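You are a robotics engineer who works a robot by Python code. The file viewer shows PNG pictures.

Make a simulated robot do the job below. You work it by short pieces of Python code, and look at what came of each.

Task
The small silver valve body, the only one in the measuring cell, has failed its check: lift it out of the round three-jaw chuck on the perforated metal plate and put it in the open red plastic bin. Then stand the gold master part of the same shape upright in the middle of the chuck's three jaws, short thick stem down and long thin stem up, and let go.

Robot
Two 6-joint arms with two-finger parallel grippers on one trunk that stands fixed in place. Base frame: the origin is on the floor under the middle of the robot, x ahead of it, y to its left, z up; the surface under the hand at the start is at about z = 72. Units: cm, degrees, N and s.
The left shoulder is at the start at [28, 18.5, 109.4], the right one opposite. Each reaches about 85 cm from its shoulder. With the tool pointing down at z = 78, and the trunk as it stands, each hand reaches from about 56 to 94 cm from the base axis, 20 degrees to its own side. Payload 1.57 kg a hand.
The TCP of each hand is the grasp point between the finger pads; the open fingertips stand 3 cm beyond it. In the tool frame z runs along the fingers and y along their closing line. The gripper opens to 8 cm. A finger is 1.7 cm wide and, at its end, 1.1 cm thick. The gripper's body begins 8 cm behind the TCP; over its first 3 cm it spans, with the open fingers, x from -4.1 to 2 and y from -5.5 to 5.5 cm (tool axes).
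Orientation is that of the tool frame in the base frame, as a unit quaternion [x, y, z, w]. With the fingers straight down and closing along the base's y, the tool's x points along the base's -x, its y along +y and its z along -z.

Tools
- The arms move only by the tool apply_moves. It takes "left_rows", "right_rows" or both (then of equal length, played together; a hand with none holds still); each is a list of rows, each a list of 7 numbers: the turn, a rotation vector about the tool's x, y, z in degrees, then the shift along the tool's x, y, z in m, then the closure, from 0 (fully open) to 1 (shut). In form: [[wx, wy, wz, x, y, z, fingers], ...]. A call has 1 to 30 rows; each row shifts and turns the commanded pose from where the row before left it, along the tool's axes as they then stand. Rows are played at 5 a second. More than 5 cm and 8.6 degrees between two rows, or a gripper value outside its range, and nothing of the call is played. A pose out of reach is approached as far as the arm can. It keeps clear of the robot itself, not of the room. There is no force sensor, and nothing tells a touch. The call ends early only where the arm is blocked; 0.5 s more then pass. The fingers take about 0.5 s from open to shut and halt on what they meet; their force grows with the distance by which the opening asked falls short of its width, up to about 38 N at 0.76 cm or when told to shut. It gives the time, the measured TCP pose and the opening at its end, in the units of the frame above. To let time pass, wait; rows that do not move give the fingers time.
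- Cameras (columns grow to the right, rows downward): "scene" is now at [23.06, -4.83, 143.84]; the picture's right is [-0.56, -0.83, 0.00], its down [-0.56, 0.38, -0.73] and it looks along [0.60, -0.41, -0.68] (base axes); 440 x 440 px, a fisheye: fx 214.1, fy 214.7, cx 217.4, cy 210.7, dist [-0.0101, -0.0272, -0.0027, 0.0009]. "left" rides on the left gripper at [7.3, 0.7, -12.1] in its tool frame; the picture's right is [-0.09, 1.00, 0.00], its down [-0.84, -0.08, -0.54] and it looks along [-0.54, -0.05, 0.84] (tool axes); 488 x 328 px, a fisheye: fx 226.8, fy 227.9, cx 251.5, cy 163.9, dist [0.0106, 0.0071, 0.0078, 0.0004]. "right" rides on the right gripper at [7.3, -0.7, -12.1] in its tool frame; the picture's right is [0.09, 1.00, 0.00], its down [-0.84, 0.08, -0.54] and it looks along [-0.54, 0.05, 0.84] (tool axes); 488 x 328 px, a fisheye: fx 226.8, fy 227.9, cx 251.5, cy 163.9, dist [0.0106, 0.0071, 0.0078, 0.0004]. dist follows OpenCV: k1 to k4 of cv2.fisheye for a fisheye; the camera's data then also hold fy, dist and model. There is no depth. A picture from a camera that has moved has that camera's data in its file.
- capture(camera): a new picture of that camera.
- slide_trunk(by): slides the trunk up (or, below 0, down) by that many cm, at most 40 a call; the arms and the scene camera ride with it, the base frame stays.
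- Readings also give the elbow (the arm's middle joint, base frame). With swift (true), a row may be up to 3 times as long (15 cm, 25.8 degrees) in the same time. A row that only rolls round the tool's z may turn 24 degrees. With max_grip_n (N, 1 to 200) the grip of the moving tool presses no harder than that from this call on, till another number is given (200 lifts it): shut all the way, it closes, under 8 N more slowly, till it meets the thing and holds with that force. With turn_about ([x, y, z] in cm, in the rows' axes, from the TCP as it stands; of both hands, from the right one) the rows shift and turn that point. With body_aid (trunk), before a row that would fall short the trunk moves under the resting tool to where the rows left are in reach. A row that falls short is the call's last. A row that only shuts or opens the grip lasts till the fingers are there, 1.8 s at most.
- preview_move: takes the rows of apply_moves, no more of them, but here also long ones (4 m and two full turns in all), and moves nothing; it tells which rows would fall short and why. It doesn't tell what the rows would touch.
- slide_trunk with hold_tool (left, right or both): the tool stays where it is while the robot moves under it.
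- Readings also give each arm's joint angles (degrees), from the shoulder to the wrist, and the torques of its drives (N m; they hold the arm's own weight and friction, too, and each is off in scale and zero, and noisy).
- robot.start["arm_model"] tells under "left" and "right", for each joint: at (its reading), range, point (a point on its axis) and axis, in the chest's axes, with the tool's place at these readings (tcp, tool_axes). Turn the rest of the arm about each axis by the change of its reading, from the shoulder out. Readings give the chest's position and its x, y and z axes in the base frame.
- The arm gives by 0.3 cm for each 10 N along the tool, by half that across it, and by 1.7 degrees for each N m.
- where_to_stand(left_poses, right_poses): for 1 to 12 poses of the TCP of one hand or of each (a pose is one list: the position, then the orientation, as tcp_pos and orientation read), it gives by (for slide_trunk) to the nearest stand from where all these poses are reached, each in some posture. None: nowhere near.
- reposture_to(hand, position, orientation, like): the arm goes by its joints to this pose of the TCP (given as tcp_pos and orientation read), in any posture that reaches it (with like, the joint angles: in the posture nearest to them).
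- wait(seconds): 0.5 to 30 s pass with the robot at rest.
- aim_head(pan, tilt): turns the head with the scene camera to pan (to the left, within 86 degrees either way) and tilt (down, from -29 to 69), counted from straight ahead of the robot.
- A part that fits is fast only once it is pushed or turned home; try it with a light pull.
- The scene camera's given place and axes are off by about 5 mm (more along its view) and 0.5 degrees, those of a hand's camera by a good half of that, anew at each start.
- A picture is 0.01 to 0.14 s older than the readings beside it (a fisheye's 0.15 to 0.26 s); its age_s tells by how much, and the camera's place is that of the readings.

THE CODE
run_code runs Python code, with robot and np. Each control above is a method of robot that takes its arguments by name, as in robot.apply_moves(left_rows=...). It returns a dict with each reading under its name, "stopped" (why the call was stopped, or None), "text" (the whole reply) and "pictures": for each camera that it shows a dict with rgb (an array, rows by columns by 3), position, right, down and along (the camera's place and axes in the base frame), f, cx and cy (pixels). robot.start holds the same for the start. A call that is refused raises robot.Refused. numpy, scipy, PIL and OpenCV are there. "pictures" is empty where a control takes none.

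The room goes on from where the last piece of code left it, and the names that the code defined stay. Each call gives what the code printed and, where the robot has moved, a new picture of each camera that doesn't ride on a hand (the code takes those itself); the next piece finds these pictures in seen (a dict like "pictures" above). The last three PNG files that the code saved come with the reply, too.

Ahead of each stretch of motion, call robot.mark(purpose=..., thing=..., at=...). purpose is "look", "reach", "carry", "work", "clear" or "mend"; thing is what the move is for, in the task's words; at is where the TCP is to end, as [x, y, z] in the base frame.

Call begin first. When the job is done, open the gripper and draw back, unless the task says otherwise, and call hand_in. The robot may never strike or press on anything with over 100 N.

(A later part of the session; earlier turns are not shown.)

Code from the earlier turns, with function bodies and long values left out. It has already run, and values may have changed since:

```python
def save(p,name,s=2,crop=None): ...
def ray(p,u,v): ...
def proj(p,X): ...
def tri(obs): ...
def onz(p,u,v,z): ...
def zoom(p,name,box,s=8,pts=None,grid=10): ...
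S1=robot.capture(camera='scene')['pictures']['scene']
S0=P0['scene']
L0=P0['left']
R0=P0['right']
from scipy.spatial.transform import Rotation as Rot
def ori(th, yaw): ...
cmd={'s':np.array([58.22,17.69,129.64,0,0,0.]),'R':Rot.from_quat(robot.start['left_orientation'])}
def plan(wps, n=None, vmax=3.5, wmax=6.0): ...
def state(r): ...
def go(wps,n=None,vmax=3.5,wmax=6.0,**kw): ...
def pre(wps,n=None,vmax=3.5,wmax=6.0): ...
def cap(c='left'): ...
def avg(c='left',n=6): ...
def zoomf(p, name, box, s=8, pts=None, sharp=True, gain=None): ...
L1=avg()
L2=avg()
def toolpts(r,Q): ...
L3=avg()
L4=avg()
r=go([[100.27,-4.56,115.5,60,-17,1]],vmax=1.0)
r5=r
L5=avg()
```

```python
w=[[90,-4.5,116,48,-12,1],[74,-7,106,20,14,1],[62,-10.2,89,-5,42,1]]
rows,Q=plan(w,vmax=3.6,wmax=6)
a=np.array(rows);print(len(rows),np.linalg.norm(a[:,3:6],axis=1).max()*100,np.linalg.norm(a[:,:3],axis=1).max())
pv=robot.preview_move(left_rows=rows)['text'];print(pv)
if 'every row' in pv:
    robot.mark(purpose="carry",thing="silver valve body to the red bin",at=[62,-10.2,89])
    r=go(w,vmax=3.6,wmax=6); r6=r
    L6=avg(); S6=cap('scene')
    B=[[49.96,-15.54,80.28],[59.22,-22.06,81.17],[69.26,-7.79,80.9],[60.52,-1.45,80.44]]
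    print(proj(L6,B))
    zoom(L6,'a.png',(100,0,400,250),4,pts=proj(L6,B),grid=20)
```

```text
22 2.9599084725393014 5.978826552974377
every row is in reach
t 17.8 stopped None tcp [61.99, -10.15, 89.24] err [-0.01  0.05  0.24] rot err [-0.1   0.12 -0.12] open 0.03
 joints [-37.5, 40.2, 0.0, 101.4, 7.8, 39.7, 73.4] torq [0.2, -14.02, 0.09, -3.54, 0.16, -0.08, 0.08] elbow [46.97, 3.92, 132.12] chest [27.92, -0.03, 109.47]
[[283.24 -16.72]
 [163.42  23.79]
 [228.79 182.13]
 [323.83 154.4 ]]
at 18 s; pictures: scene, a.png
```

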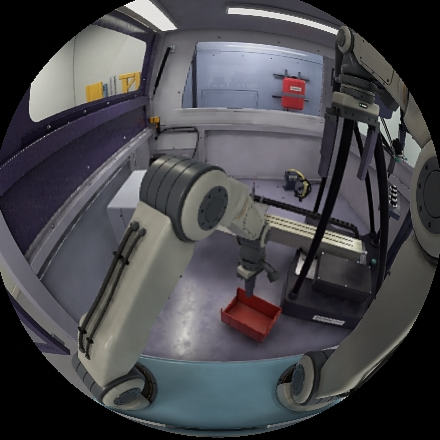

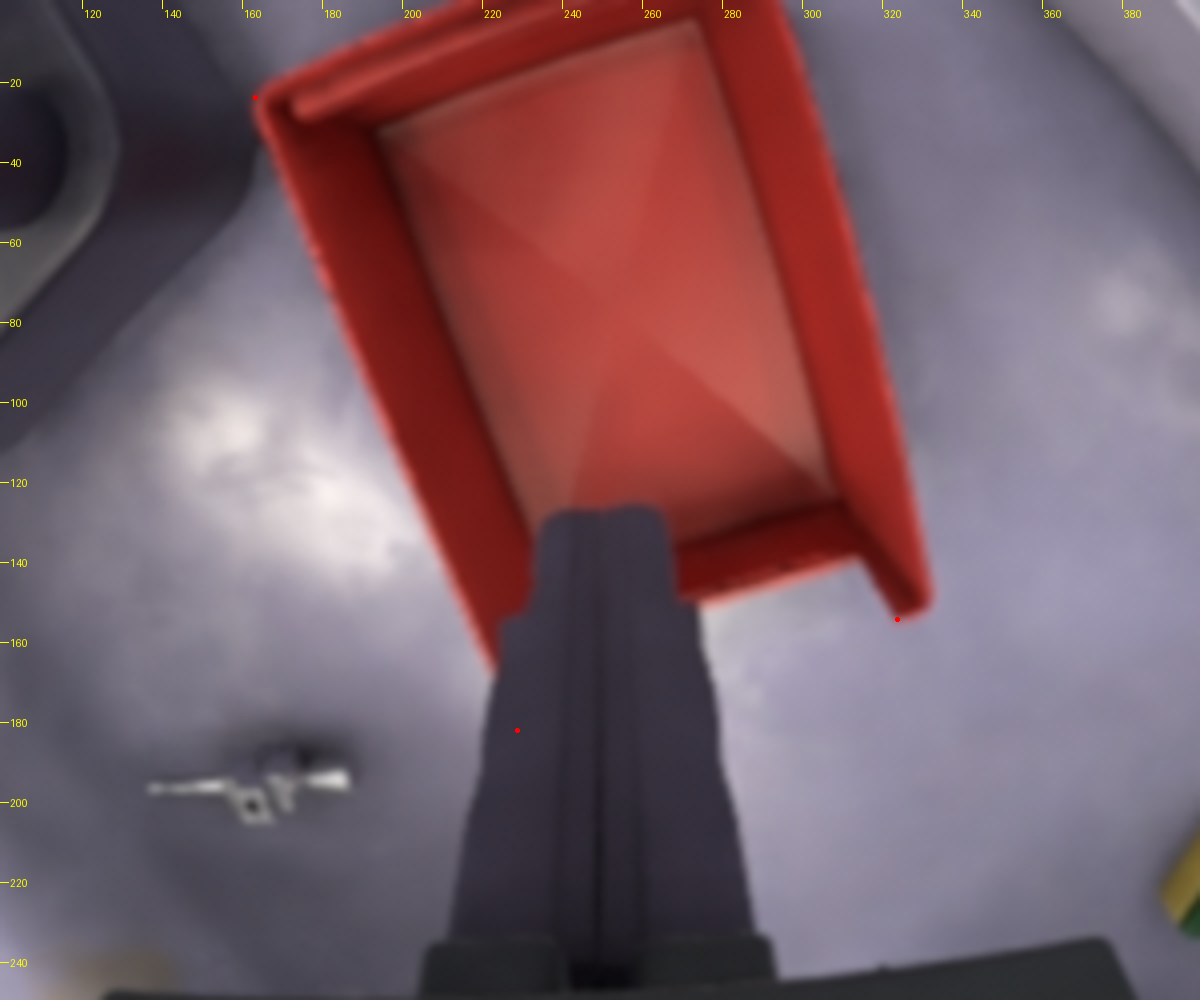

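```python
S6=avg('scene'); R6=avg('right')
save(S6,'scene.png',2.5)
zoom(S6,'a.png',(170,160,300,340),6)
zoom(L6,'b.png',(120,165,205,230),12)
for z in [72.5,73,74]:
    print(onz(L6,137,196.5,z),onz(L6,164,198,z),onz(L6,186,194.5,z))
print(proj(R6,onz(L6,164,198,73)),proj(S6,onz(L6,164,198,73)))
print(r6['text'])
```

```text
[ 86.89 -16.83  72.5 ] [ 83.72 -12.54  72.5 ] [80.53 -9.76 72.5 ]
[ 86.39 -16.78  73.  ] [ 83.27 -12.56  73.  ] [80.13 -9.83 73.  ]
[ 85.37 -16.67  74.  ] [ 82.36 -12.6   74.  ] [79.33 -9.96 74.  ]
[[272.19 135.71]] [[246.71 270.77]]
time_s: 17.8
left_tcp_pos: [61.99, -10.15, 89.24]
left_orientation: [-0.357, 0.933, -0.016, -0.042]
left_opening: 0.03
left_joint angles: [-37.5, 40.2, 0.0, 101.4, 7.8, 39.7, 73.4]
left_joint torques: [0.2, -14.02, 0.09, -3.54, 0.16, -0.08, 0.08]
left_elbow: [46.97, 3.92, 132.12]
right_tcp_pos: [55.89, -22.72, 134.6]
right_orientation: [-0.001, 1.0, 0.0, 0.0]
right_opening: 8.0
right_joint angles: [8.6, -1.2, 0.0, 68.0, 0.0, 113.2, -8.6]
right_joint torques: [-0.06, -5.96, -0.32, -4.85, 0.04, 0.01, -0.16]
right_elbow: [30.83, -19.27, 142.13]
left joints allow a turn about the tool's z of: [240.0, -100.0]
trunk travel left (down, up): [-68.9, 30.1]
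chest position: [27.92, -0.03, 109.47]
chest axes: [[1.0, 0.0, -0.0001], [0.0, 1.0, 0.0001], [0.0001, -0.0001, 1.0]]
head pan, tilt: [0.0, 34.9]
at 18 s; pictures: scene.png, a.png, b.png
```

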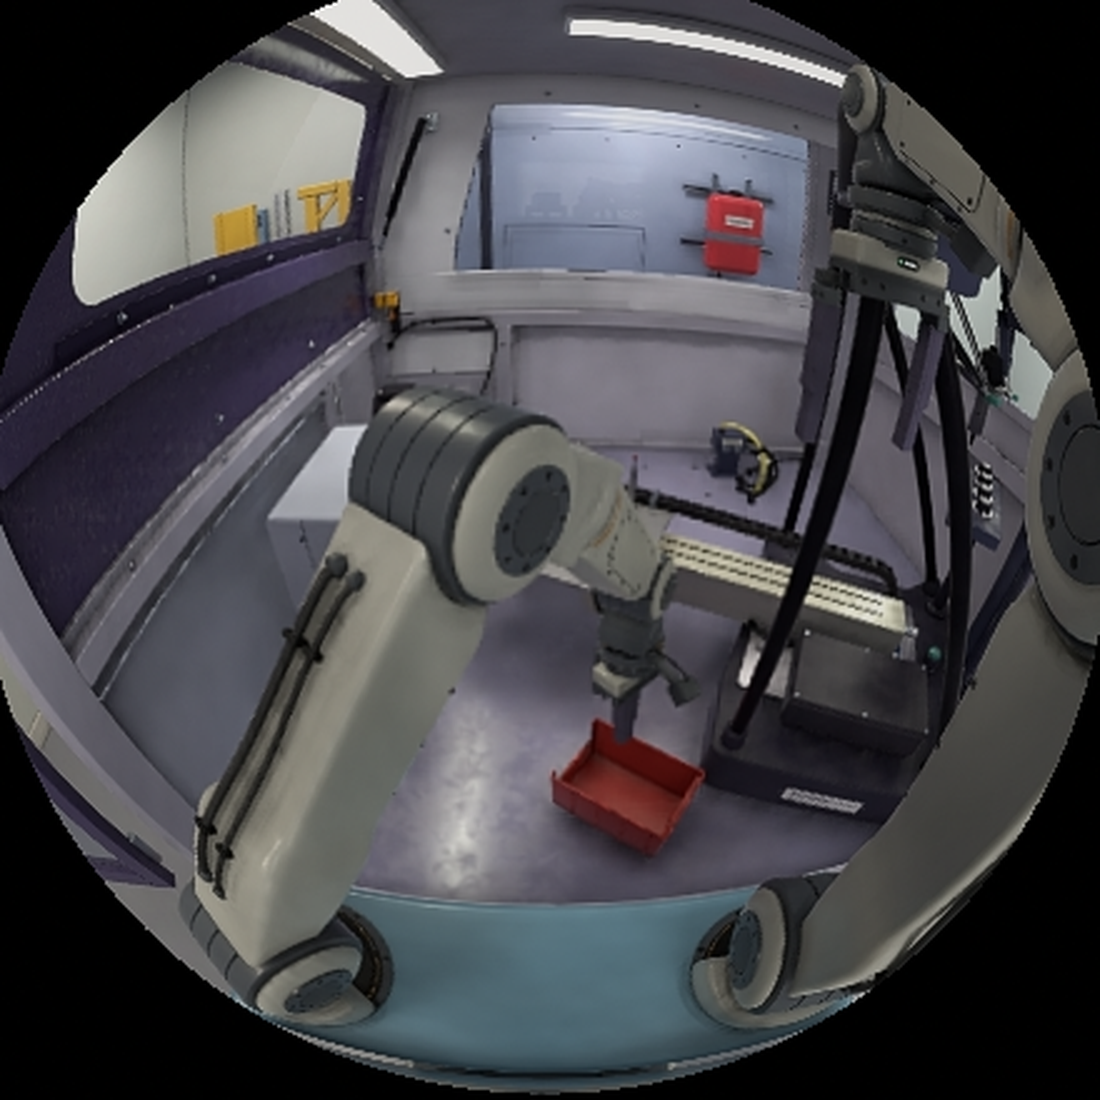

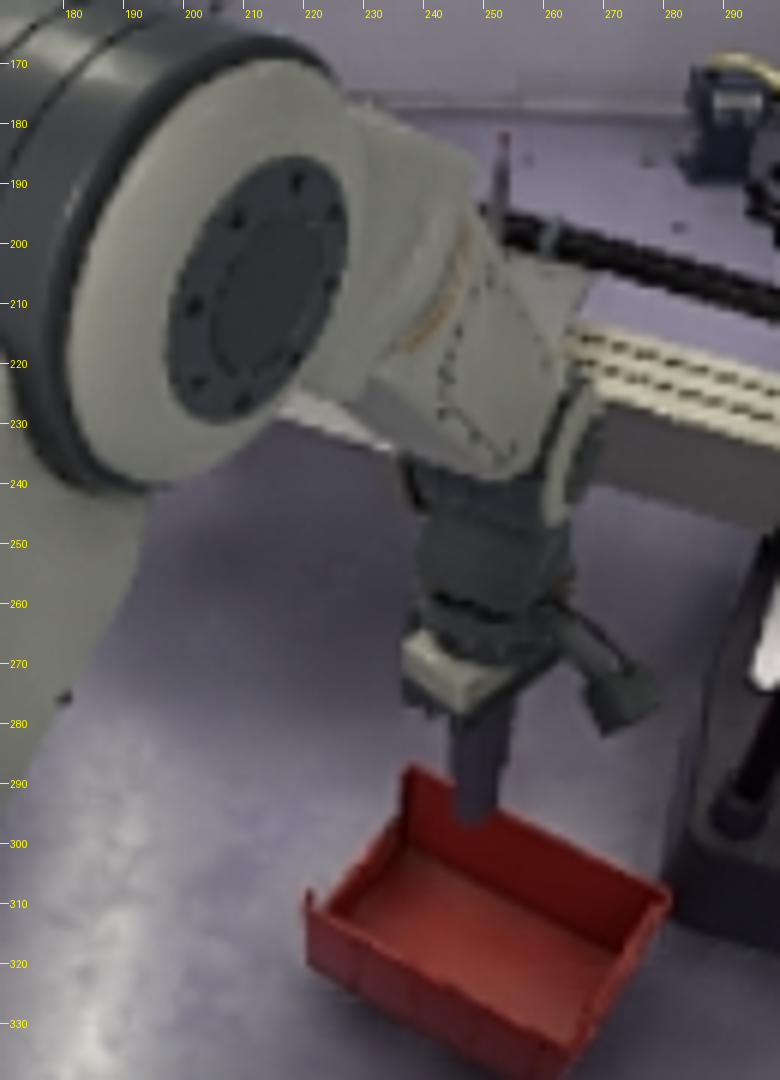

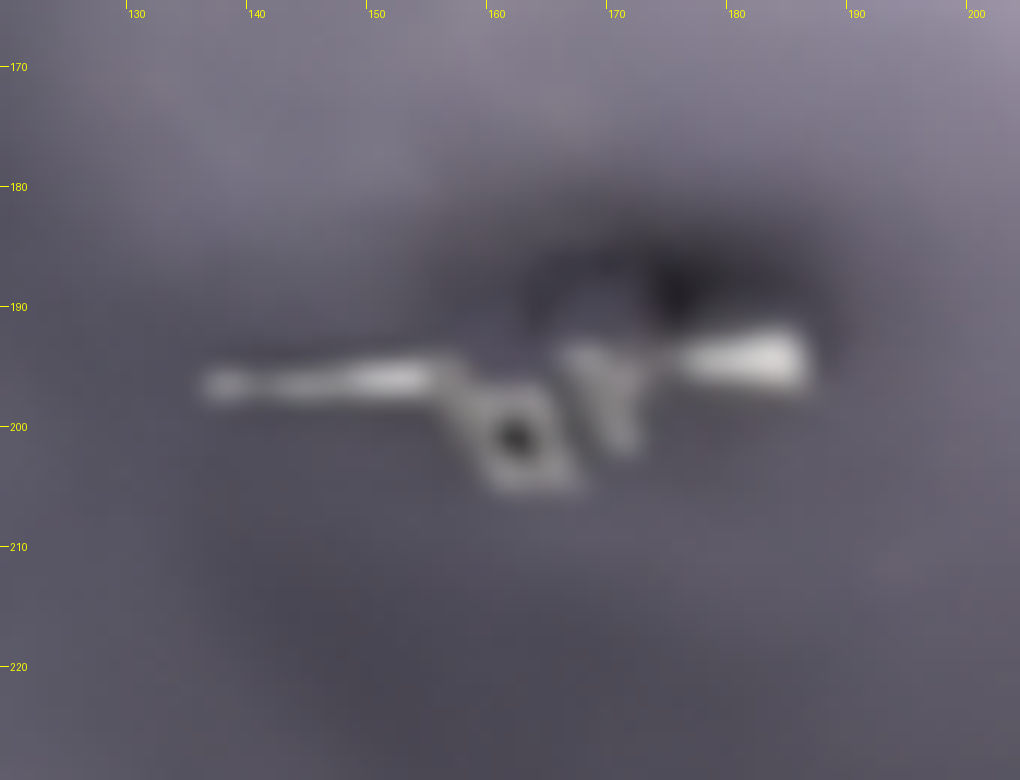

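```python
zoom(R6,'a.png',(230,110,340,240),8)
save(L6,'left.png',2)
save(R6,'right.png',2)
print('plate FR',tri([(S0,141,215),(S1,247.5,238.5),(R0,281,160.5)]))
for z in [93,93.7]:
    print([onz(L1,u,v,z) for u,v in [(133,0),(145,40),(156,85),(355,0),(335,40)]])
    print([onz(L0,u,v,z) for u,v in [(190,181),(220,191),(257,202)]])
    print([onz(R0,u,v,z) for u,v in [(277,163),(282,160.3),(304,172),(250,195)]])
print('bin floor corners',tri([(L0,132,80),(L6,193.5,31.5)]),tri([(R0,256,65),(L6,193.5,31.5)]))
print('bin B',tri([(L0,117.5,87),(L6,163,24)]))
```

```text
plate FR (array([ 81.85, -11.53,  92.73]), [array([-0.8,  0.4]), array([1.8, 1. ]), array([1. , 1.5])])
[array([ 85.25, -13.99,  93.  ]), array([ 92.68, -17.58,  93.  ]), array([103.89, -24.  ,  93.  ]), array([97.41, 16.77, 93.  ]), array([105.56,  13.07,  93.  ])]
[array([86.17, -1.68, 93.  ]), array([90.31,  6.14, 93.  ]), array([95.33, 16.16, 93.  ])]
[array([ 82.15, -12.94,  93.  ]), array([ 81.13, -11.67,  93.  ]), array([84.49, -4.48, 93.  ]), array([ 94.52, -19.48,  93.  ])]
[array([ 85.02, -13.54,  93.7 ]), array([ 92.29, -17.05,  93.7 ]), array([103.25, -23.33,  93.7 ]), array([96.91, 16.53, 93.7 ]), array([104.88,  12.9 ,  93.7 ])]
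[array([85.67, -1.39, 93.7 ]), array([89.75,  6.32, 93.7 ]), array([94.69, 16.19, 93.7 ])]
[array([ 81.71, -13.08,  93.7 ]), array([ 80.71, -11.82,  93.7 ]), array([84.03, -4.73, 93.7 ]), array([ 93.92, -19.53,  93.7 ])]
bin floor corners (array([ 58.95, -21.29,  73.2 ]), [array([-0. , -0.1]), array([-0.1,  0.2])]) (array([ 58.73, -20.93,  74.46]), [array([-0.1,  0.3]), array([ 0.7, -0.6])])
bin B (array([ 59.07, -21.85,  81.77]), [array([0.1, 0.4]), array([ 0.7, -1.2])])
at 18 s; pictures: a.png, left.png, right.png
```

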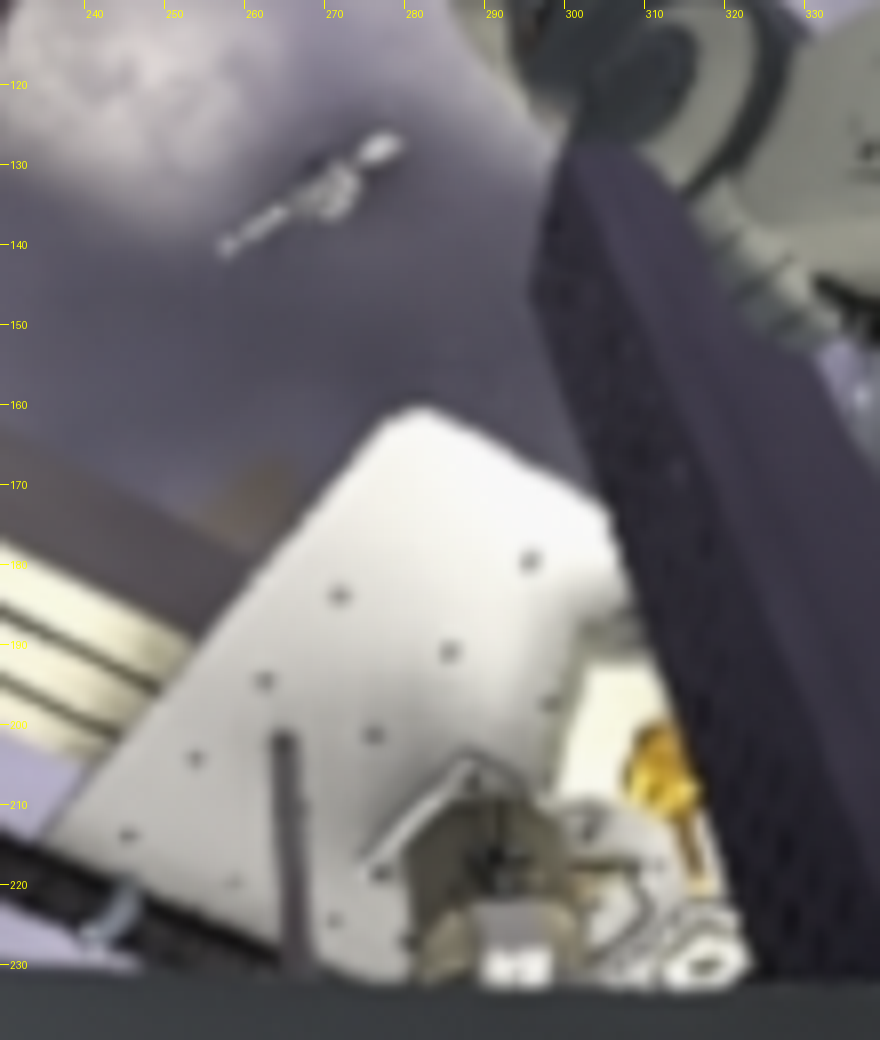

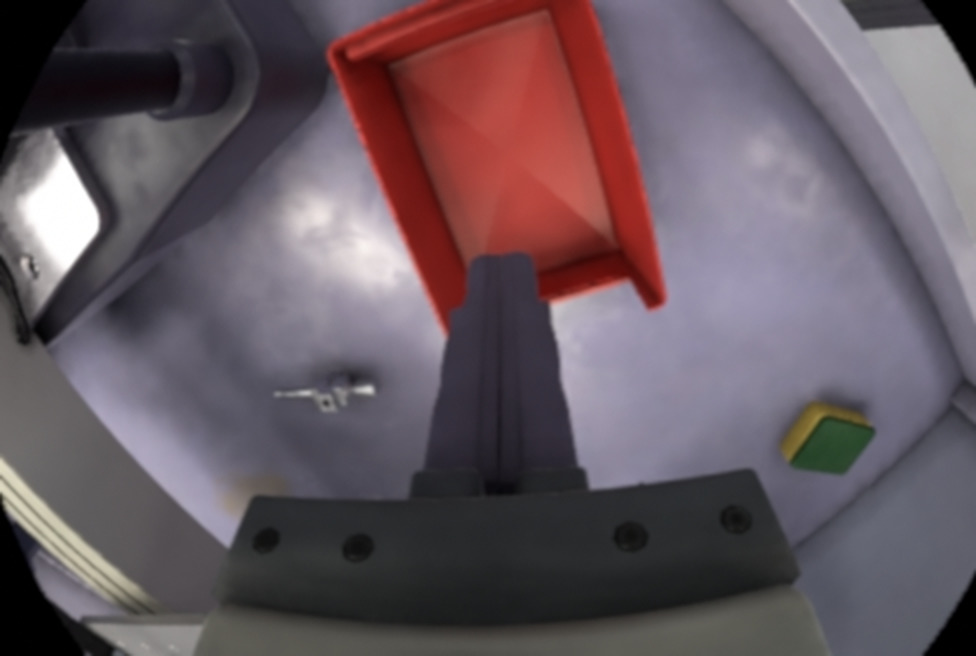

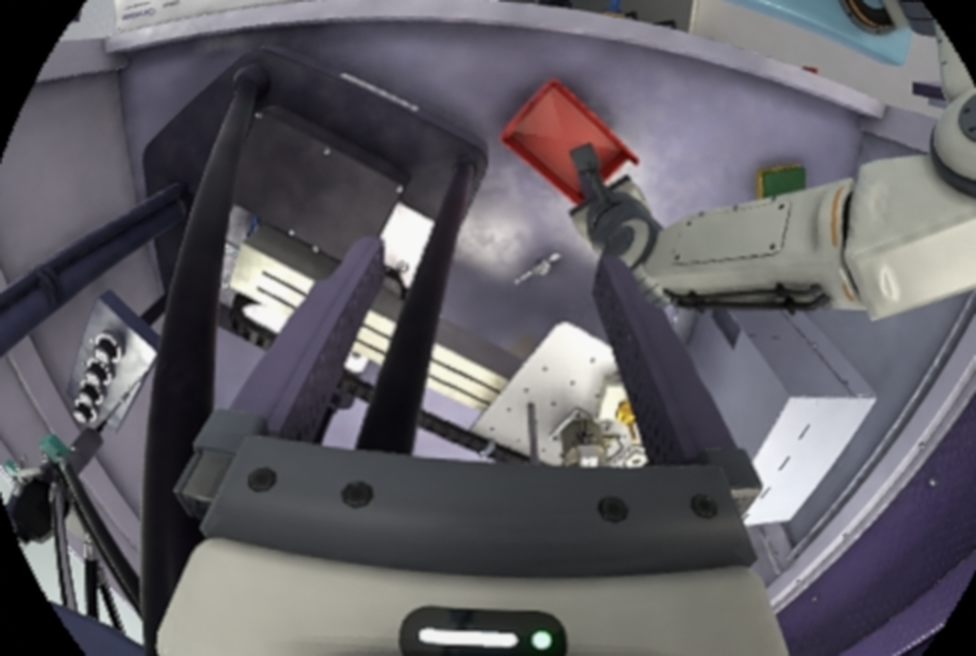

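```python
print('tip',tri([(L6,136.5,196.3),(R6,257,140.7)]))
print('thick end',tri([(L6,187,193.5),(R6,279,127)]))
print('port',tri([(L6,162.5,201),(R6,271,135.7)]))
print('beam lower edge', [tri([(S1,254,235),(R0,250,175)])])
# hand model: points in the tool frame
def hand_pts(opening):
    P=[]
    for x in (-.85,.85):
        for sg in (-1,1):
            for z in np.linspace(-8,3,8):
                P+= [[x,sg*opening/2,z],[x,sg*(opening/2+(1.1 if z>1 else 1.8)),z]]
    for x in np.linspace(-4.1,2,4):
        for y in np.linspace(-5.5,5.5,7):
            for z in (-8,-11): P.append([x,y,z])
    for z in np.linspace(-11,-27,9):
        for a in np.linspace(0,2*np.pi,16,endpoint=False): P.append([5*np.cos(a),5*np.sin(a),z])
    for x in (5.3,9.8):
        for y in (-1.3,2.7):
            for z in (-10.3,-15): P.append([x,y,z])
    return np.array(P)
def boxdist(P,c,yaw,half):
    q=Rot.from_euler('z',-yaw,degrees=True).apply(P-np.array(c)); d=np.abs(q)-np.array(half)
    return (np.linalg.norm(np.maximum(d,0),axis=1)+np.minimum(d.max(1),0)).min()
e1=np.array([.894,-.447]);e2=np.array([.447,.894]);pc=np.array([80.3,-12.4])+15*e1+16*e2
def clear(q,op=4):
    P=q[:3]+ori(q[3],q[4]).apply(hand_pts(op))
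    return dict(plate=boxdist(P,[*pc,93.2],-26.6,[15,16,.7]),bin=boxdist(P,[59.8,-11.7,77],53,[9,5.8,4.9]),box=boxdist(P,[98,30.5,89],0,[15,10,17.5]),floor=P[:,2].min()-72.3)
for th in (30,35,40,45,50):
    for yaw in (-48,-55):
        q=np.array([81.5,-11.8,75.8,th,yaw]); print(th,yaw,{k:round(v,1) for k,v in clear(q).items()})
```

```text
tip (array([ 85.95, -17.33,  73.16]), [array([-1.7, -2.5]), array([1.3, 0.7])])
thick end (array([ 79.69, -10.2 ,  73.06]), [array([-1.9, -1.8]), array([1.1, 0.3])])
port (array([ 82.89, -12.85,  74.1 ]), [array([-1.2, -1.4]), array([0.8, 0.3])])
beam lower edge [(array([ 98.39, -18.15,  78.81]), [array([2.5, 2.3]), array([2.8, 3.2])])]
30 -48 {'plate': np.float64(2.2), 'bin': np.float64(3.7), 'box': np.float64(19.7), 'floor': np.float64(0.5)}
30 -55 {'plate': np.float64(1.9), 'bin': np.float64(4.0), 'box': np.float64(18.4), 'floor': np.float64(0.5)}
35 -48 {'plate': np.float64(3.5), 'bin': np.float64(3.1), 'box': np.float64(19.1), 'floor': np.float64(0.6)}
35 -55 {'plate': np.float64(3.1), 'bin': np.float64(3.2), 'box': np.float64(17.4), 'floor': np.float64(0.6)}
40 -48 {'plate': np.float64(4.7), 'bin': np.float64(2.4), 'box': np.float64(18.6), 'floor': np.float64(0.7)}
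40 -55 {'plate': np.float64(4.3), 'bin': np.float64(2.4), 'box': np.float64(16.6), 'floor': np.float64(0.7)}
45 -48 {'plate': np.float64(5.8), 'bin': np.float64(1.6), 'box': np.float64(18.2), 'floor': np.float64(0.8)}
45 -55 {'plate': np.float64(5.5), 'bin': np.float64(2.0), 'box': np.float64(16.0), 'floor': np.float64(0.8)}
50 -48 {'plate': np.float64(6.9), 'bin': np.float64(1.1), 'box': np.float64(17.9), 'floor': np.float64(0.9)}
50 -55 {'plate': np.float64(6.5), 'bin': np.float64(1.9), 'box': np.float64(15.6), 'floor': np.float64(0.9)}
at 18 s; pictures: none, as the robot has not moved
```

```python
def check(w,op=4,**kw):
    rows,Q=plan(w,**kw); a=np.array(rows)
    print(len(rows),'rows',np.linalg.norm(a[:,3:6],axis=1).max()*100,np.linalg.norm(a[:,:3],axis=1).max())
    C=[clear(q,8*(1-q[5])) for q in Q]
    m={k:round(float(min(c[k] for c in C)),1) for k in C[0]}; print(m)
    pv=robot.preview_move(left_rows=rows)['text'];print(pv)
    return m,'every row' in pv
w=[[71,-7.5,87.5,22,-18,.55],[79.0,-8.9,80.8,37,-49,.4]]
m,ok=check(w,vmax=3,wmax=7)
if ok and m['plate']>2.5 and m['bin']>2:
    robot.mark(purpose="mend",thing="fallen silver valve body",at=[79,-8.9,80.8])
    r=go(w,vmax=3,wmax=7); r7=r
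    L7=avg(); save(L7,'left.png',2)
    pts=proj(L7,[[85.95,-17.33,73.16],[79.69,-10.2,73.06],[82.89,-12.85,74.1]]);print(pts)
    zoomf(L7,'a.png',(190,40,310,170),7,pts=pts,gain=(10,190))
```

```text
21 rows 1.6139502750584886 6.319479338948448
{'plate': 3.5, 'bin': 2.8, 'box': 17.6, 'floor': 5.6}
every row is in reach
t 22.8 stopped None tcp [78.96, -8.86, 80.7] err [-0.04  0.04 -0.1 ] rot err [-0.19  0.33  0.07] open 4.8
 joints [-22.0, 58.5, 0.0, 96.4, -62.5, -18.2, 39.4] torq [-0.06, -16.29, 0.16, -3.6, 0.24, -0.57, -0.02] elbow [55.54, 7.23, 123.47] chest [27.92, -0.02, 109.47]
[[251.78 134.05]
 [243.08  81.27]
 [254.74 116.44]]
at 23 s; pictures: scene, left.png, a.png
```

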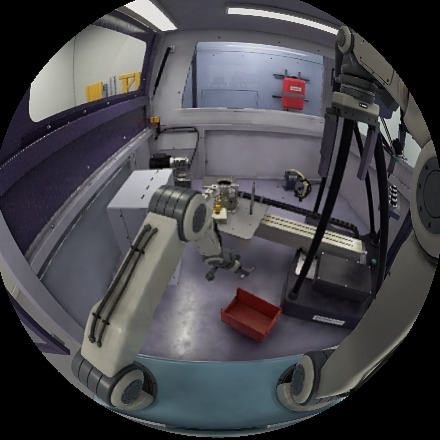

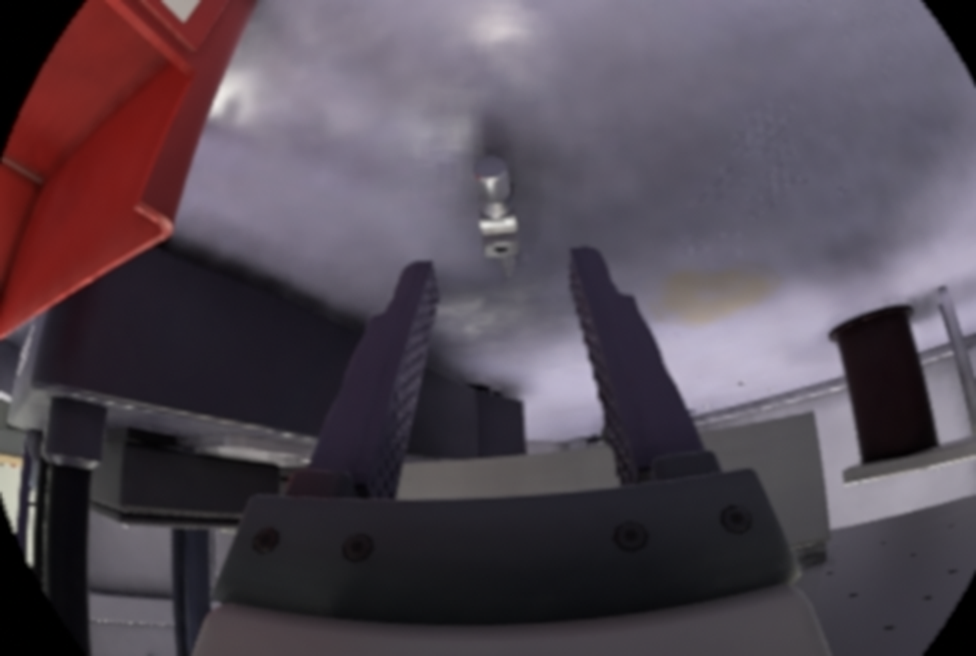

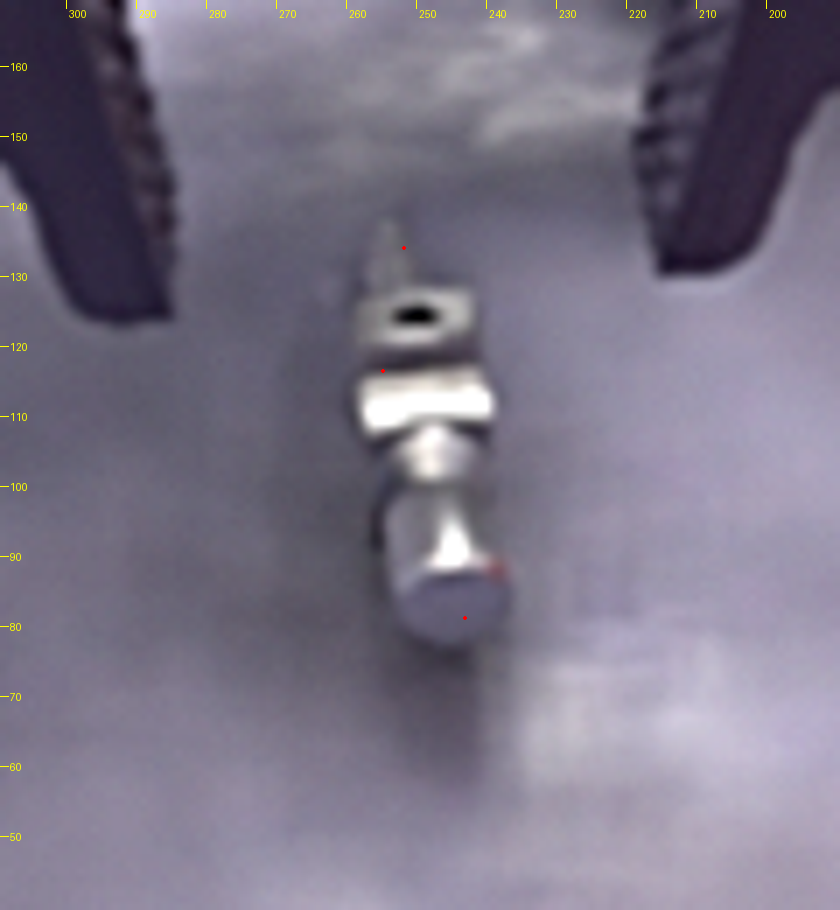

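```python
port,e=tri([(L6,162.5,201),(L7,250,124.4)]);print('port',port,e)
te,e=tri([(L6,186.5,192.5),(L7,244.7,83.5)]);print('thick end',te,e)
tp,e=tri([(L6,136.5,196),(L7,254,137)]);print('tip',tp,e)
# part dimensions from the chuck pictures
def onplane(p,u,v,X0,n):
    o,d=ray(p,u,v);return o+d*((np.array(X0)-o)@n)/(d@n)
hd=np.array([np.cos(np.radians(-17)),np.sin(np.radians(-17)),0])
ax=np.array([101.35,-4.72,110])
for nm,u,v in [('tip',253.6,176.5),('collar',248.6,120),('neck',245,71),('stem L',253.3,58),('stem R',234,58)]:
    print(nm,onplane(L4,u,v,ax,hd))
print('bottom front',onplane(L4,243,42.3,ax-.62*hd,hd))
for nm,u,v in [('wingR top',220.3,105.5),('wingR bot',219.5,89.5),('wingL top',265,98.5),('wingL bot',264,81.5),('top R',232.5,116),('top L',257,113.5)]:
    print(nm,onplane(L4,u,v,ax-[.72,0,0],np.array([1,0,0])))
```

```text
port [ 81.99 -12.6   75.33] [array([-0.3,  0.5]), array([-0.6, -0.7])]
thick end [79.6  -9.99 73.37] [array([-0.5,  0.7]), array([-1. , -1.2])]
tip [ 85.76 -16.81  73.74] [array([-0.3,  0.6]), array([-0.6, -0.7])]
tip [101.37  -4.66 111.97]
collar [101.35  -4.7  108.16]
neck [101.36  -4.7  104.65]
stem L [101.55  -4.07 103.71]
stem R [101.15  -5.38 103.56]
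bottom front [100.78  -4.48 102.68]
wingR top [100.63  -6.4  107.02]
wingR bot [100.63  -6.39 105.89]
wingL top [100.63  -3.24 107.04]
wingL bot [100.63  -3.21 105.92]
top R [100.63  -5.55 107.87]
top L [100.63  -3.85 107.93]
at 23 s; pictures: none, as the robot has not moved
```

```python
w=[[81.1,-11.76,75.55,37,-48,.5]]
m,ok=check(w,vmax=1.3)
if ok:
    robot.mark(purpose="mend",thing="fallen silver valve body",at=w[0][:3])
    r=go(w,vmax=1.3); r8=r
    L8=avg(); save(L8,'left.png',2)
    zoomf(L8,'a.png',(190,60,310,190),7,gain=(10,190))
```

```text
8 rows 1.03340520978463 0.16308593750000502
{'plate': 3.4, 'bin': 2.5, 'box': 17.7, 'floor': 0.3}
every row is in reach
t 25.1 stopped None tcp [81.05, -11.71, 75.46] err [-0.05  0.05 -0.09] rot err [-0.12  0.14 -0.22] open 4.02
 joints [-24.5, 69.1, 0.0, 83.6, -63.1, -15.8, 43.0] torq [-0.23, -17.57, 0.18, -3.49, 0.15, -0.52, 0.03] elbow [57.1, 5.09, 117.84] chest [27.92, -0.02, 109.47]
at 25 s; pictures: scene, left.png, a.png
```

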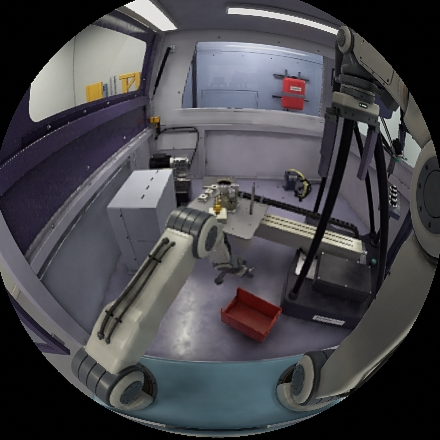

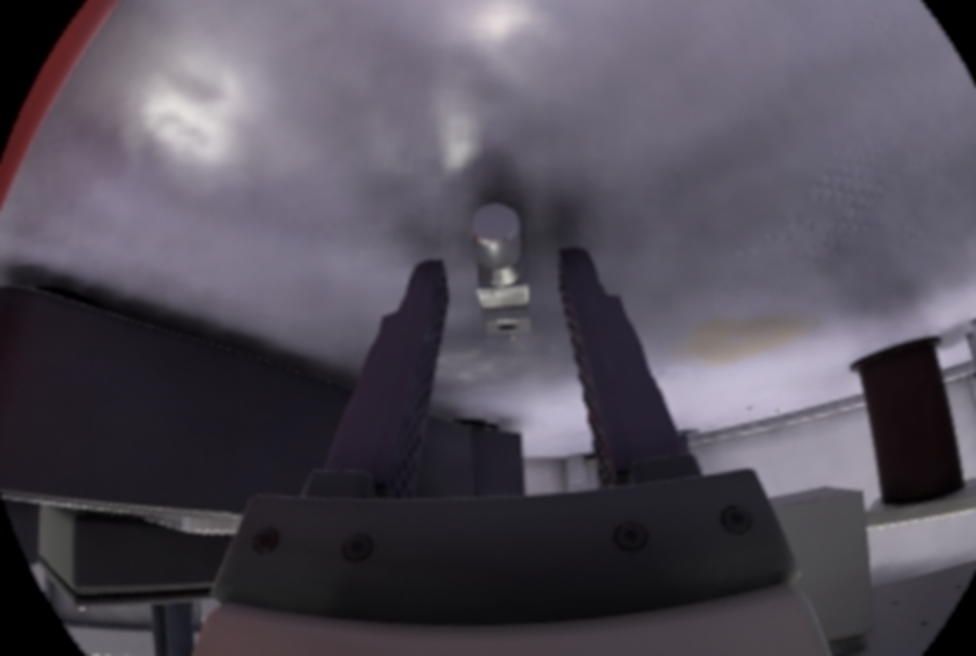

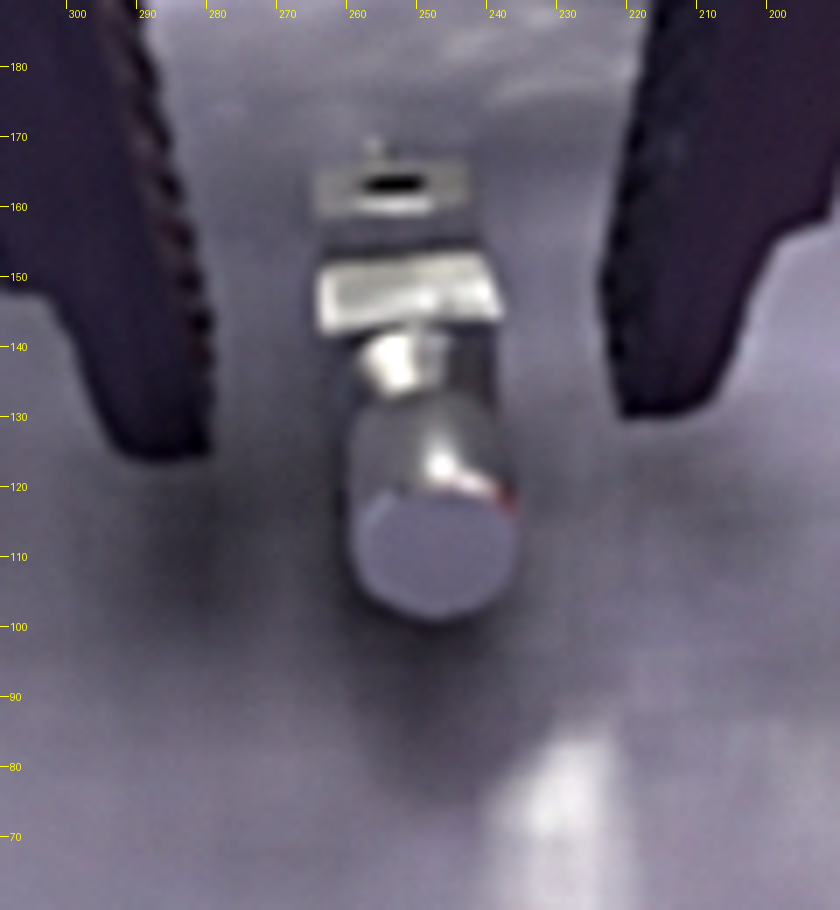

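```python
robot.mark(purpose="mend",thing="fallen silver valve body",at=[81.1,-11.76,75.55])
r=robot.apply_moves(left_rows=[[0,0,0,0,0,0,1.0]],max_grip_n=200)
cmd['s'][5]=1.0; state(r)
L9=avg()
zoomf(L9,'a.png',(190,60,310,190),7,gain=(10,190))
if 1.0<r['left_opening']<1.8:
    w=[[80.0,-10.3,79,36,-47,1],[76.5,-7.5,84.5,30,-38,1]]
    m,ok=check(w,vmax=1.5,wmax=3)
    if ok and m['plate']>2.5 and m['bin']>2:
        robot.mark(purpose="mend",thing="fallen silver valve body, lifted toward the red bin",at=w[-1][:3])
        r=go(w,vmax=1.5,wmax=3)
        L10=avg(); zoomf(L10,'b.png',(190,60,310,190),7,gain=(10,190)); save(L10,'left.png',2)
```

```text
t 25.8 stopped None tcp [81.05, -11.71, 75.5] err [-0.05  0.05 -0.05] rot err [-0.12  0.14 -0.22] open 1.51
 joints [-24.5, 69.0, 0.0, 83.6, -63.3, -15.8, 43.3] torq [-0.23, -17.72, 0.17, -3.91, 0.25, -0.59, -0.01] elbow [56.9, 5.29, 117.93] chest [27.92, -0.02, 109.46]
11 rows 1.3087944131233566 2.054310457376813
{'plate': 3.0, 'bin': 2.6, 'box': 18.8, 'floor': 0.8}
every row is in reach
t 28.7 stopped None tcp [76.4, -7.51, 84.83] err [-0.1  -0.01  0.33] rot err [-0.21  0.03 -0.01] open 1.51
 joints [-25.6, 49.0, 0.0, 103.0, -77.2, -6.4, 66.4] torq [-0.3, -16.2, 0.15, -3.5, 0.03, -0.18, 0.05] elbow [52.71, 6.83, 128.44] chest [27.92, -0.02, 109.47]
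at 29 s; pictures: scene, a.png, b.png, left.png
```

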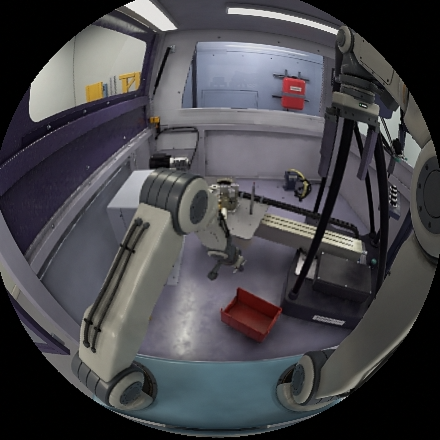

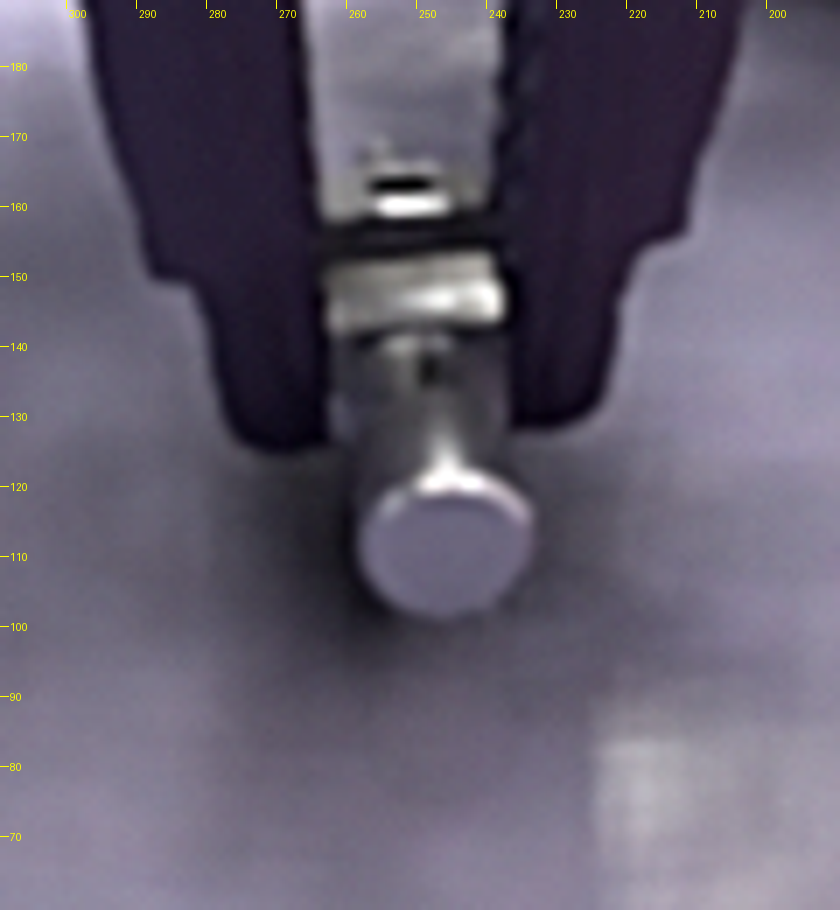

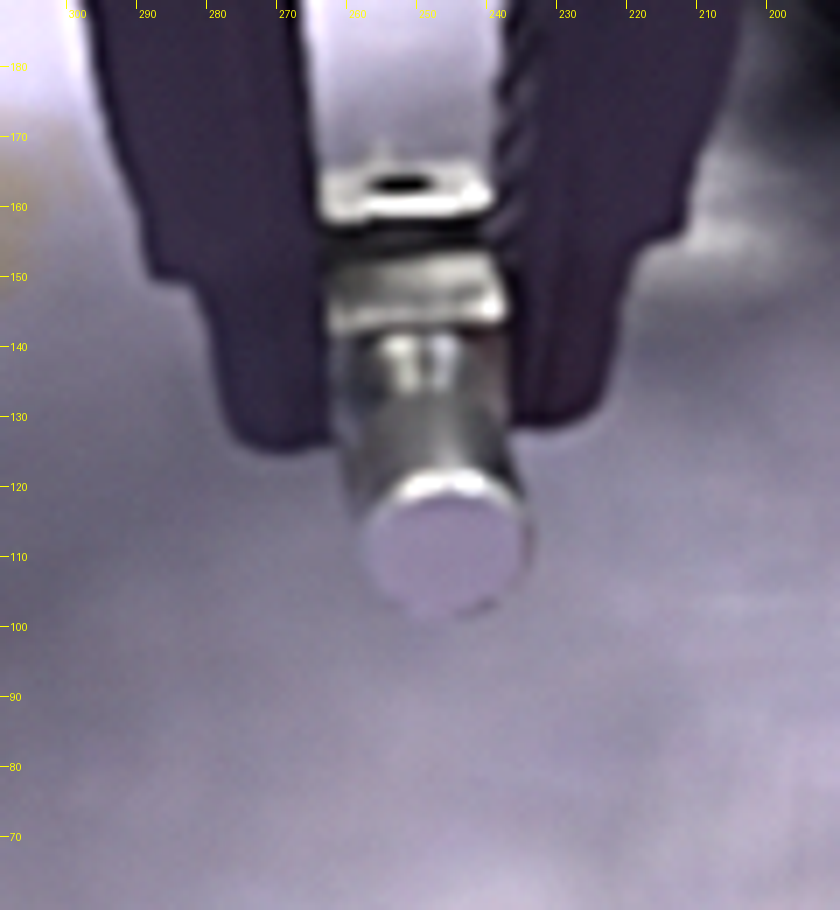

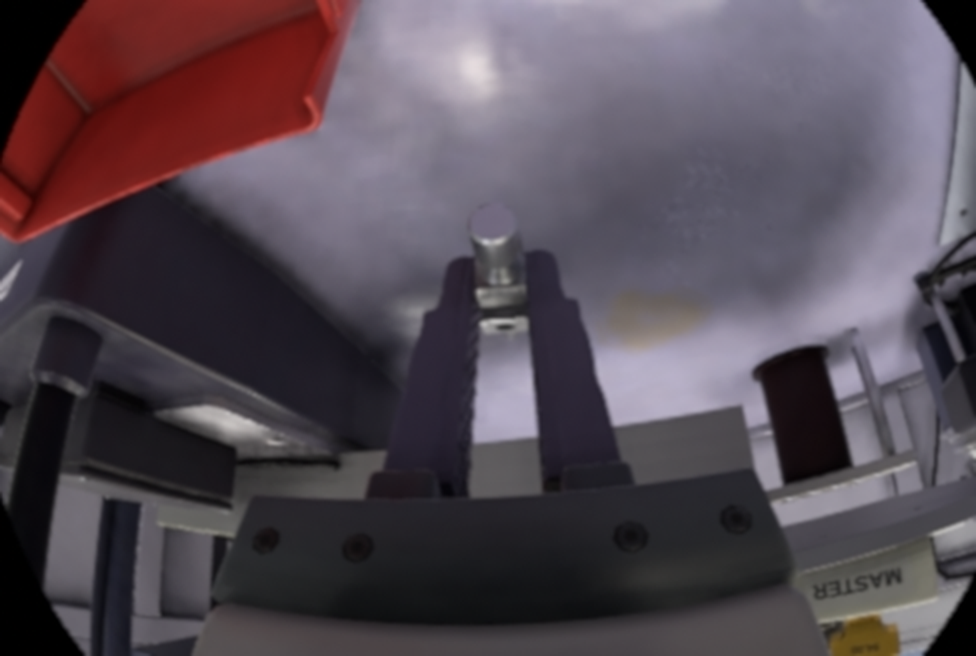

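```python
AM=robot.start['arm_model']['left']
def fk(q,chest=np.array([27.92,-.02,109.47])):
    R=Rot.identity(); t=np.zeros(3); pts=[]
    for i in range(7):
        a=np.array(AM['axis'][i]); p=np.array(AM['point'][i]); pts.append(R.apply(p)+t+chest)
        if np.linalg.norm(a)<.5: continue
        Ri=Rot.from_rotvec(a*np.radians(q[i]-AM['at'][i]))
        t=t+R.apply(p-Ri.apply(p)); R=R*Ri
    return R.apply(AM['tcp'])+t+chest, R*Rot.from_matrix(np.array(AM['tool_axes']).T), np.array(pts)
from scipy.optimize import least_squares
def ik(p,R,q0):
    q0=np.array(q0,float)
    def f(q):
        a,b,_=fk(q); return np.r_[a-p,(b*R.inv()).as_rotvec(degrees=True)*.5,(q-q0)*1e-3]
    return least_squares(f,q0).x
def jpath(w,q0,**kw):
    rows,Q=plan(w,**kw); q=q0; out=[]
    for s in Q:
        q=ik(s[:3],ori(s[3],s[4]),q); out.append(q)
    return np.array(out),Q
print(fk(r['left_joint angles'])[0],r['left_tcp_pos'])
w=[[70,-8.5,88.5,20,-18,1],[61,-11.3,87.5,18,15,1],[58.6,-12.3,83,20,24,1],[58.45,-12.35,77.6,21,25,1]]
J,Q=jpath(w,r['left_joint angles'],vmax=2.2,wmax=5);print(np.round(J[:,[0,1,3,4,5,6]]))
check(w,vmax=2.2,wmax=5)
# walls of the bin for fingers and part
def binwalls(P):
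    q=Rot.from_euler('z',-53,degrees=True).apply(P-np.array([59.8,-11.7,0]))
    d=np.abs(np.max(np.abs(q[:,:2])-[8.4,5.4],axis=1)); return np.hypot(d,np.maximum(P[:,2]-81.9,0)).min()
part=np.array([[0,0,2.1]])+np.outer(np.linspace(-3.75,5.55,10),[-.8,0,.6]); part=np.vstack([part,[.96,0,3.38]])
print([round(binwalls(s[:3]+ori(s[3],s[4]).apply(np.vstack([part,hand_pts(3.2)]))),1) for s in Q])
s=Q[-1];print(s[:3]+ori(s[3],s[4]).apply(part))
print('old carry'); sv=dict(cmd); cmd['s']=np.array([100.27,-4.56,115.5,60,-17,1]);cmd['R']=ori(60,-17)
Jo,Qo=jpath([[90,-4.5,116,48,-12,1],[74,-7,106,20,14,1],[62,-10.2,89,-5,42,1]],r5['left_joint angles'],vmax=3.6,wmax=6); cmd.update(sv)
print(np.round(np.c_[Qo[:,:5],Jo[:,[0,1,3,4,5,6]]]))
S7=cap('scene'); zoom(S1,'a.png',(270,90,380,310),4,pts=proj(S1,[[63,-26.35,z] for z in range(84,140,5)]))
```

```text
[76.39 -7.46 84.82] [76.4, -7.51, 84.83]
[[ -26.   49.  103.  -85.   -5.   76.]
 [ -27.   47.  104. -109.   -4.  102.]
 [ -28.   46.  104. -150.   -4.  146.]
 [ -30.   45.  105. -178.   -6.  178.]
 [ -31.   43.  105. -190.   -9.  193.]
 [ -33.   42.  106. -196.  -12.  204.]
 [ -34.   41.  107. -201.  -14.  213.]
 [ -36.   40.  108. -206.  -15.  224.]
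 [ -38.   39.  109. -211.  -16.  235.]
 [ -40.   39.  110. -214.  -18.  244.]
 [ -42.   39.  110. -217.  -20.  253.]
 [ -44.   39.  111. -218.  -22.  261.]
 [ -47.   39.  111. -218.  -24.  268.]
 [ -48.   39.  111. -218.  -25.  274.]
 [ -50.   40.  111. -218.  -27.  279.]
 [ -52.   41.  111. -220.  -28.  287.]
 [ -54.   44.  110. -223.  -28.  295.]
 [ -55.   47.  110. -226.  -28.  301.]
 [ -55.   49.  109. -229.  -27.  305.]
 [ -56.   51.  108. -232.  -26.  308.]
 [ -56.   53.  108. -234.  -26.  311.]
 [ -56.   54.  107. -235.  -25.  313.]
 [ -56.   55.  107. -237.  -25.  314.]]
23 rows 2.042680368606863 4.802975106038528
{'plate': 5.3, 'bin': -4.7, 'box': 21.5, 'floor': 2.2}
left hand would fall short: row 3, 4, 5, 6, 7, 8, 9, 10, 11, 12, 13, 14, 20 (row 3: the arm can't take that pose from this posture; short by 0.6 cm and 2.0 degrees; another posture of the arm reaches the last pose; with body_aid the robot looks for a place from which the rows are in reach)
[np.float64(4.9), np.float64(4.7), np.float64(4.5), np.float64(4.3), np.float64(3.8), np.float64(3.6), np.float64(3.4), np.float64(3.2), np.float64(3.1), np.float64(3.2), np.float64(3.3), np.float64(3.1), np.float64(2.5), np.float64(2.1), np.float64(2.1), np.float64(2.1), np.float64(2.5), np.float64(1.7), np.float64(1.4), np.float64(1.1), np.float64(0.8), np.float64(0.8), np.float64(0.5)]
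[[ 55.86 -13.56  76.66]
 [ 56.76 -13.14  76.38]
 [ 57.66 -12.72  76.1 ]
 [ 58.57 -12.3   75.82]
 [ 59.47 -11.88  75.53]
 [ 60.37 -11.46  75.25]
 [ 61.27 -11.04  74.97]
 [ 62.17 -10.62  74.69]
 [ 63.07 -10.2   74.4 ]
 [ 63.97  -9.78  74.12]
 [ 58.74 -12.22  74.1 ]]
old carry
[[ 99.  -5. 116.  59. -17. -18.  47.  55.  -4.  20.   5.]
 [ 97.  -5. 116.  57. -16. -19.  43.  59.  -7.  21.   8.]
 [ 95.  -5. 116.  55. -15. -20.  40.  64. -10.  22.  12.]
 [ 93.  -5. 116.  52. -14. -21.  37.  68. -14.  24.  17.]
 [ 91.  -5. 116.  49. -13. -23.  34.  72. -17.  27.  21.]
 [ 89.  -5. 116.  46. -11. -24.  31.  74. -19.  31.  25.]
 [ 86.  -5. 115.  42.  -8. -26.  29.  76. -21.  35.  30.]
 [ 84.  -5. 114.  39.  -5. -28.  28.  78. -22.  39.  36.]
 [ 82.  -5. 113.  35.  -1. -30.  28.  80. -23.  43.  42.]
 [ 79.  -6. 111.  30.   3. -32.  28.  81. -23.  47.  47.]
 [ 77.  -6. 109.  26.   7. -33.  29.  83. -22.  50.  52.]
 [ 75.  -7. 107.  22.  12. -35.  29.  84. -20.  52.  57.]
 [ 73.  -7. 105.  18.  16. -36.  30.  86. -18.  54.  61.]
 [ 71.  -8. 103.  15.  19. -36.  31.  88. -15.  54.  64.]
 [ 70.  -8. 101.  11.  23. -37.  32.  90. -12.  53.  67.]
 [ 68.  -8.  99.   8.  27. -37.  33.  92.  -9.  52.  69.]
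 [ 66.  -9.  97.   5.  30. -37.  34.  94.  -6.  50.  71.]
 [ 65.  -9.  95.   2.  33. -38.  36.  96.  -3.  48.  73.]
 [ 64. -10.  93.  -0.  36. -38.  37.  98.   0.  45.  74.]
 [ 63. -10.  91.  -2.  39. -38.  38.  99.   3.  43.  74.]
 [ 63. -10.  90.  -4.  41. -38.  40. 100.   6.  41.  74.]
 [ 62. -10.  89.  -5.  42. -38.  41. 101.   8.  39.  74.]]
at 29 s; pictures: scene, a.png
```

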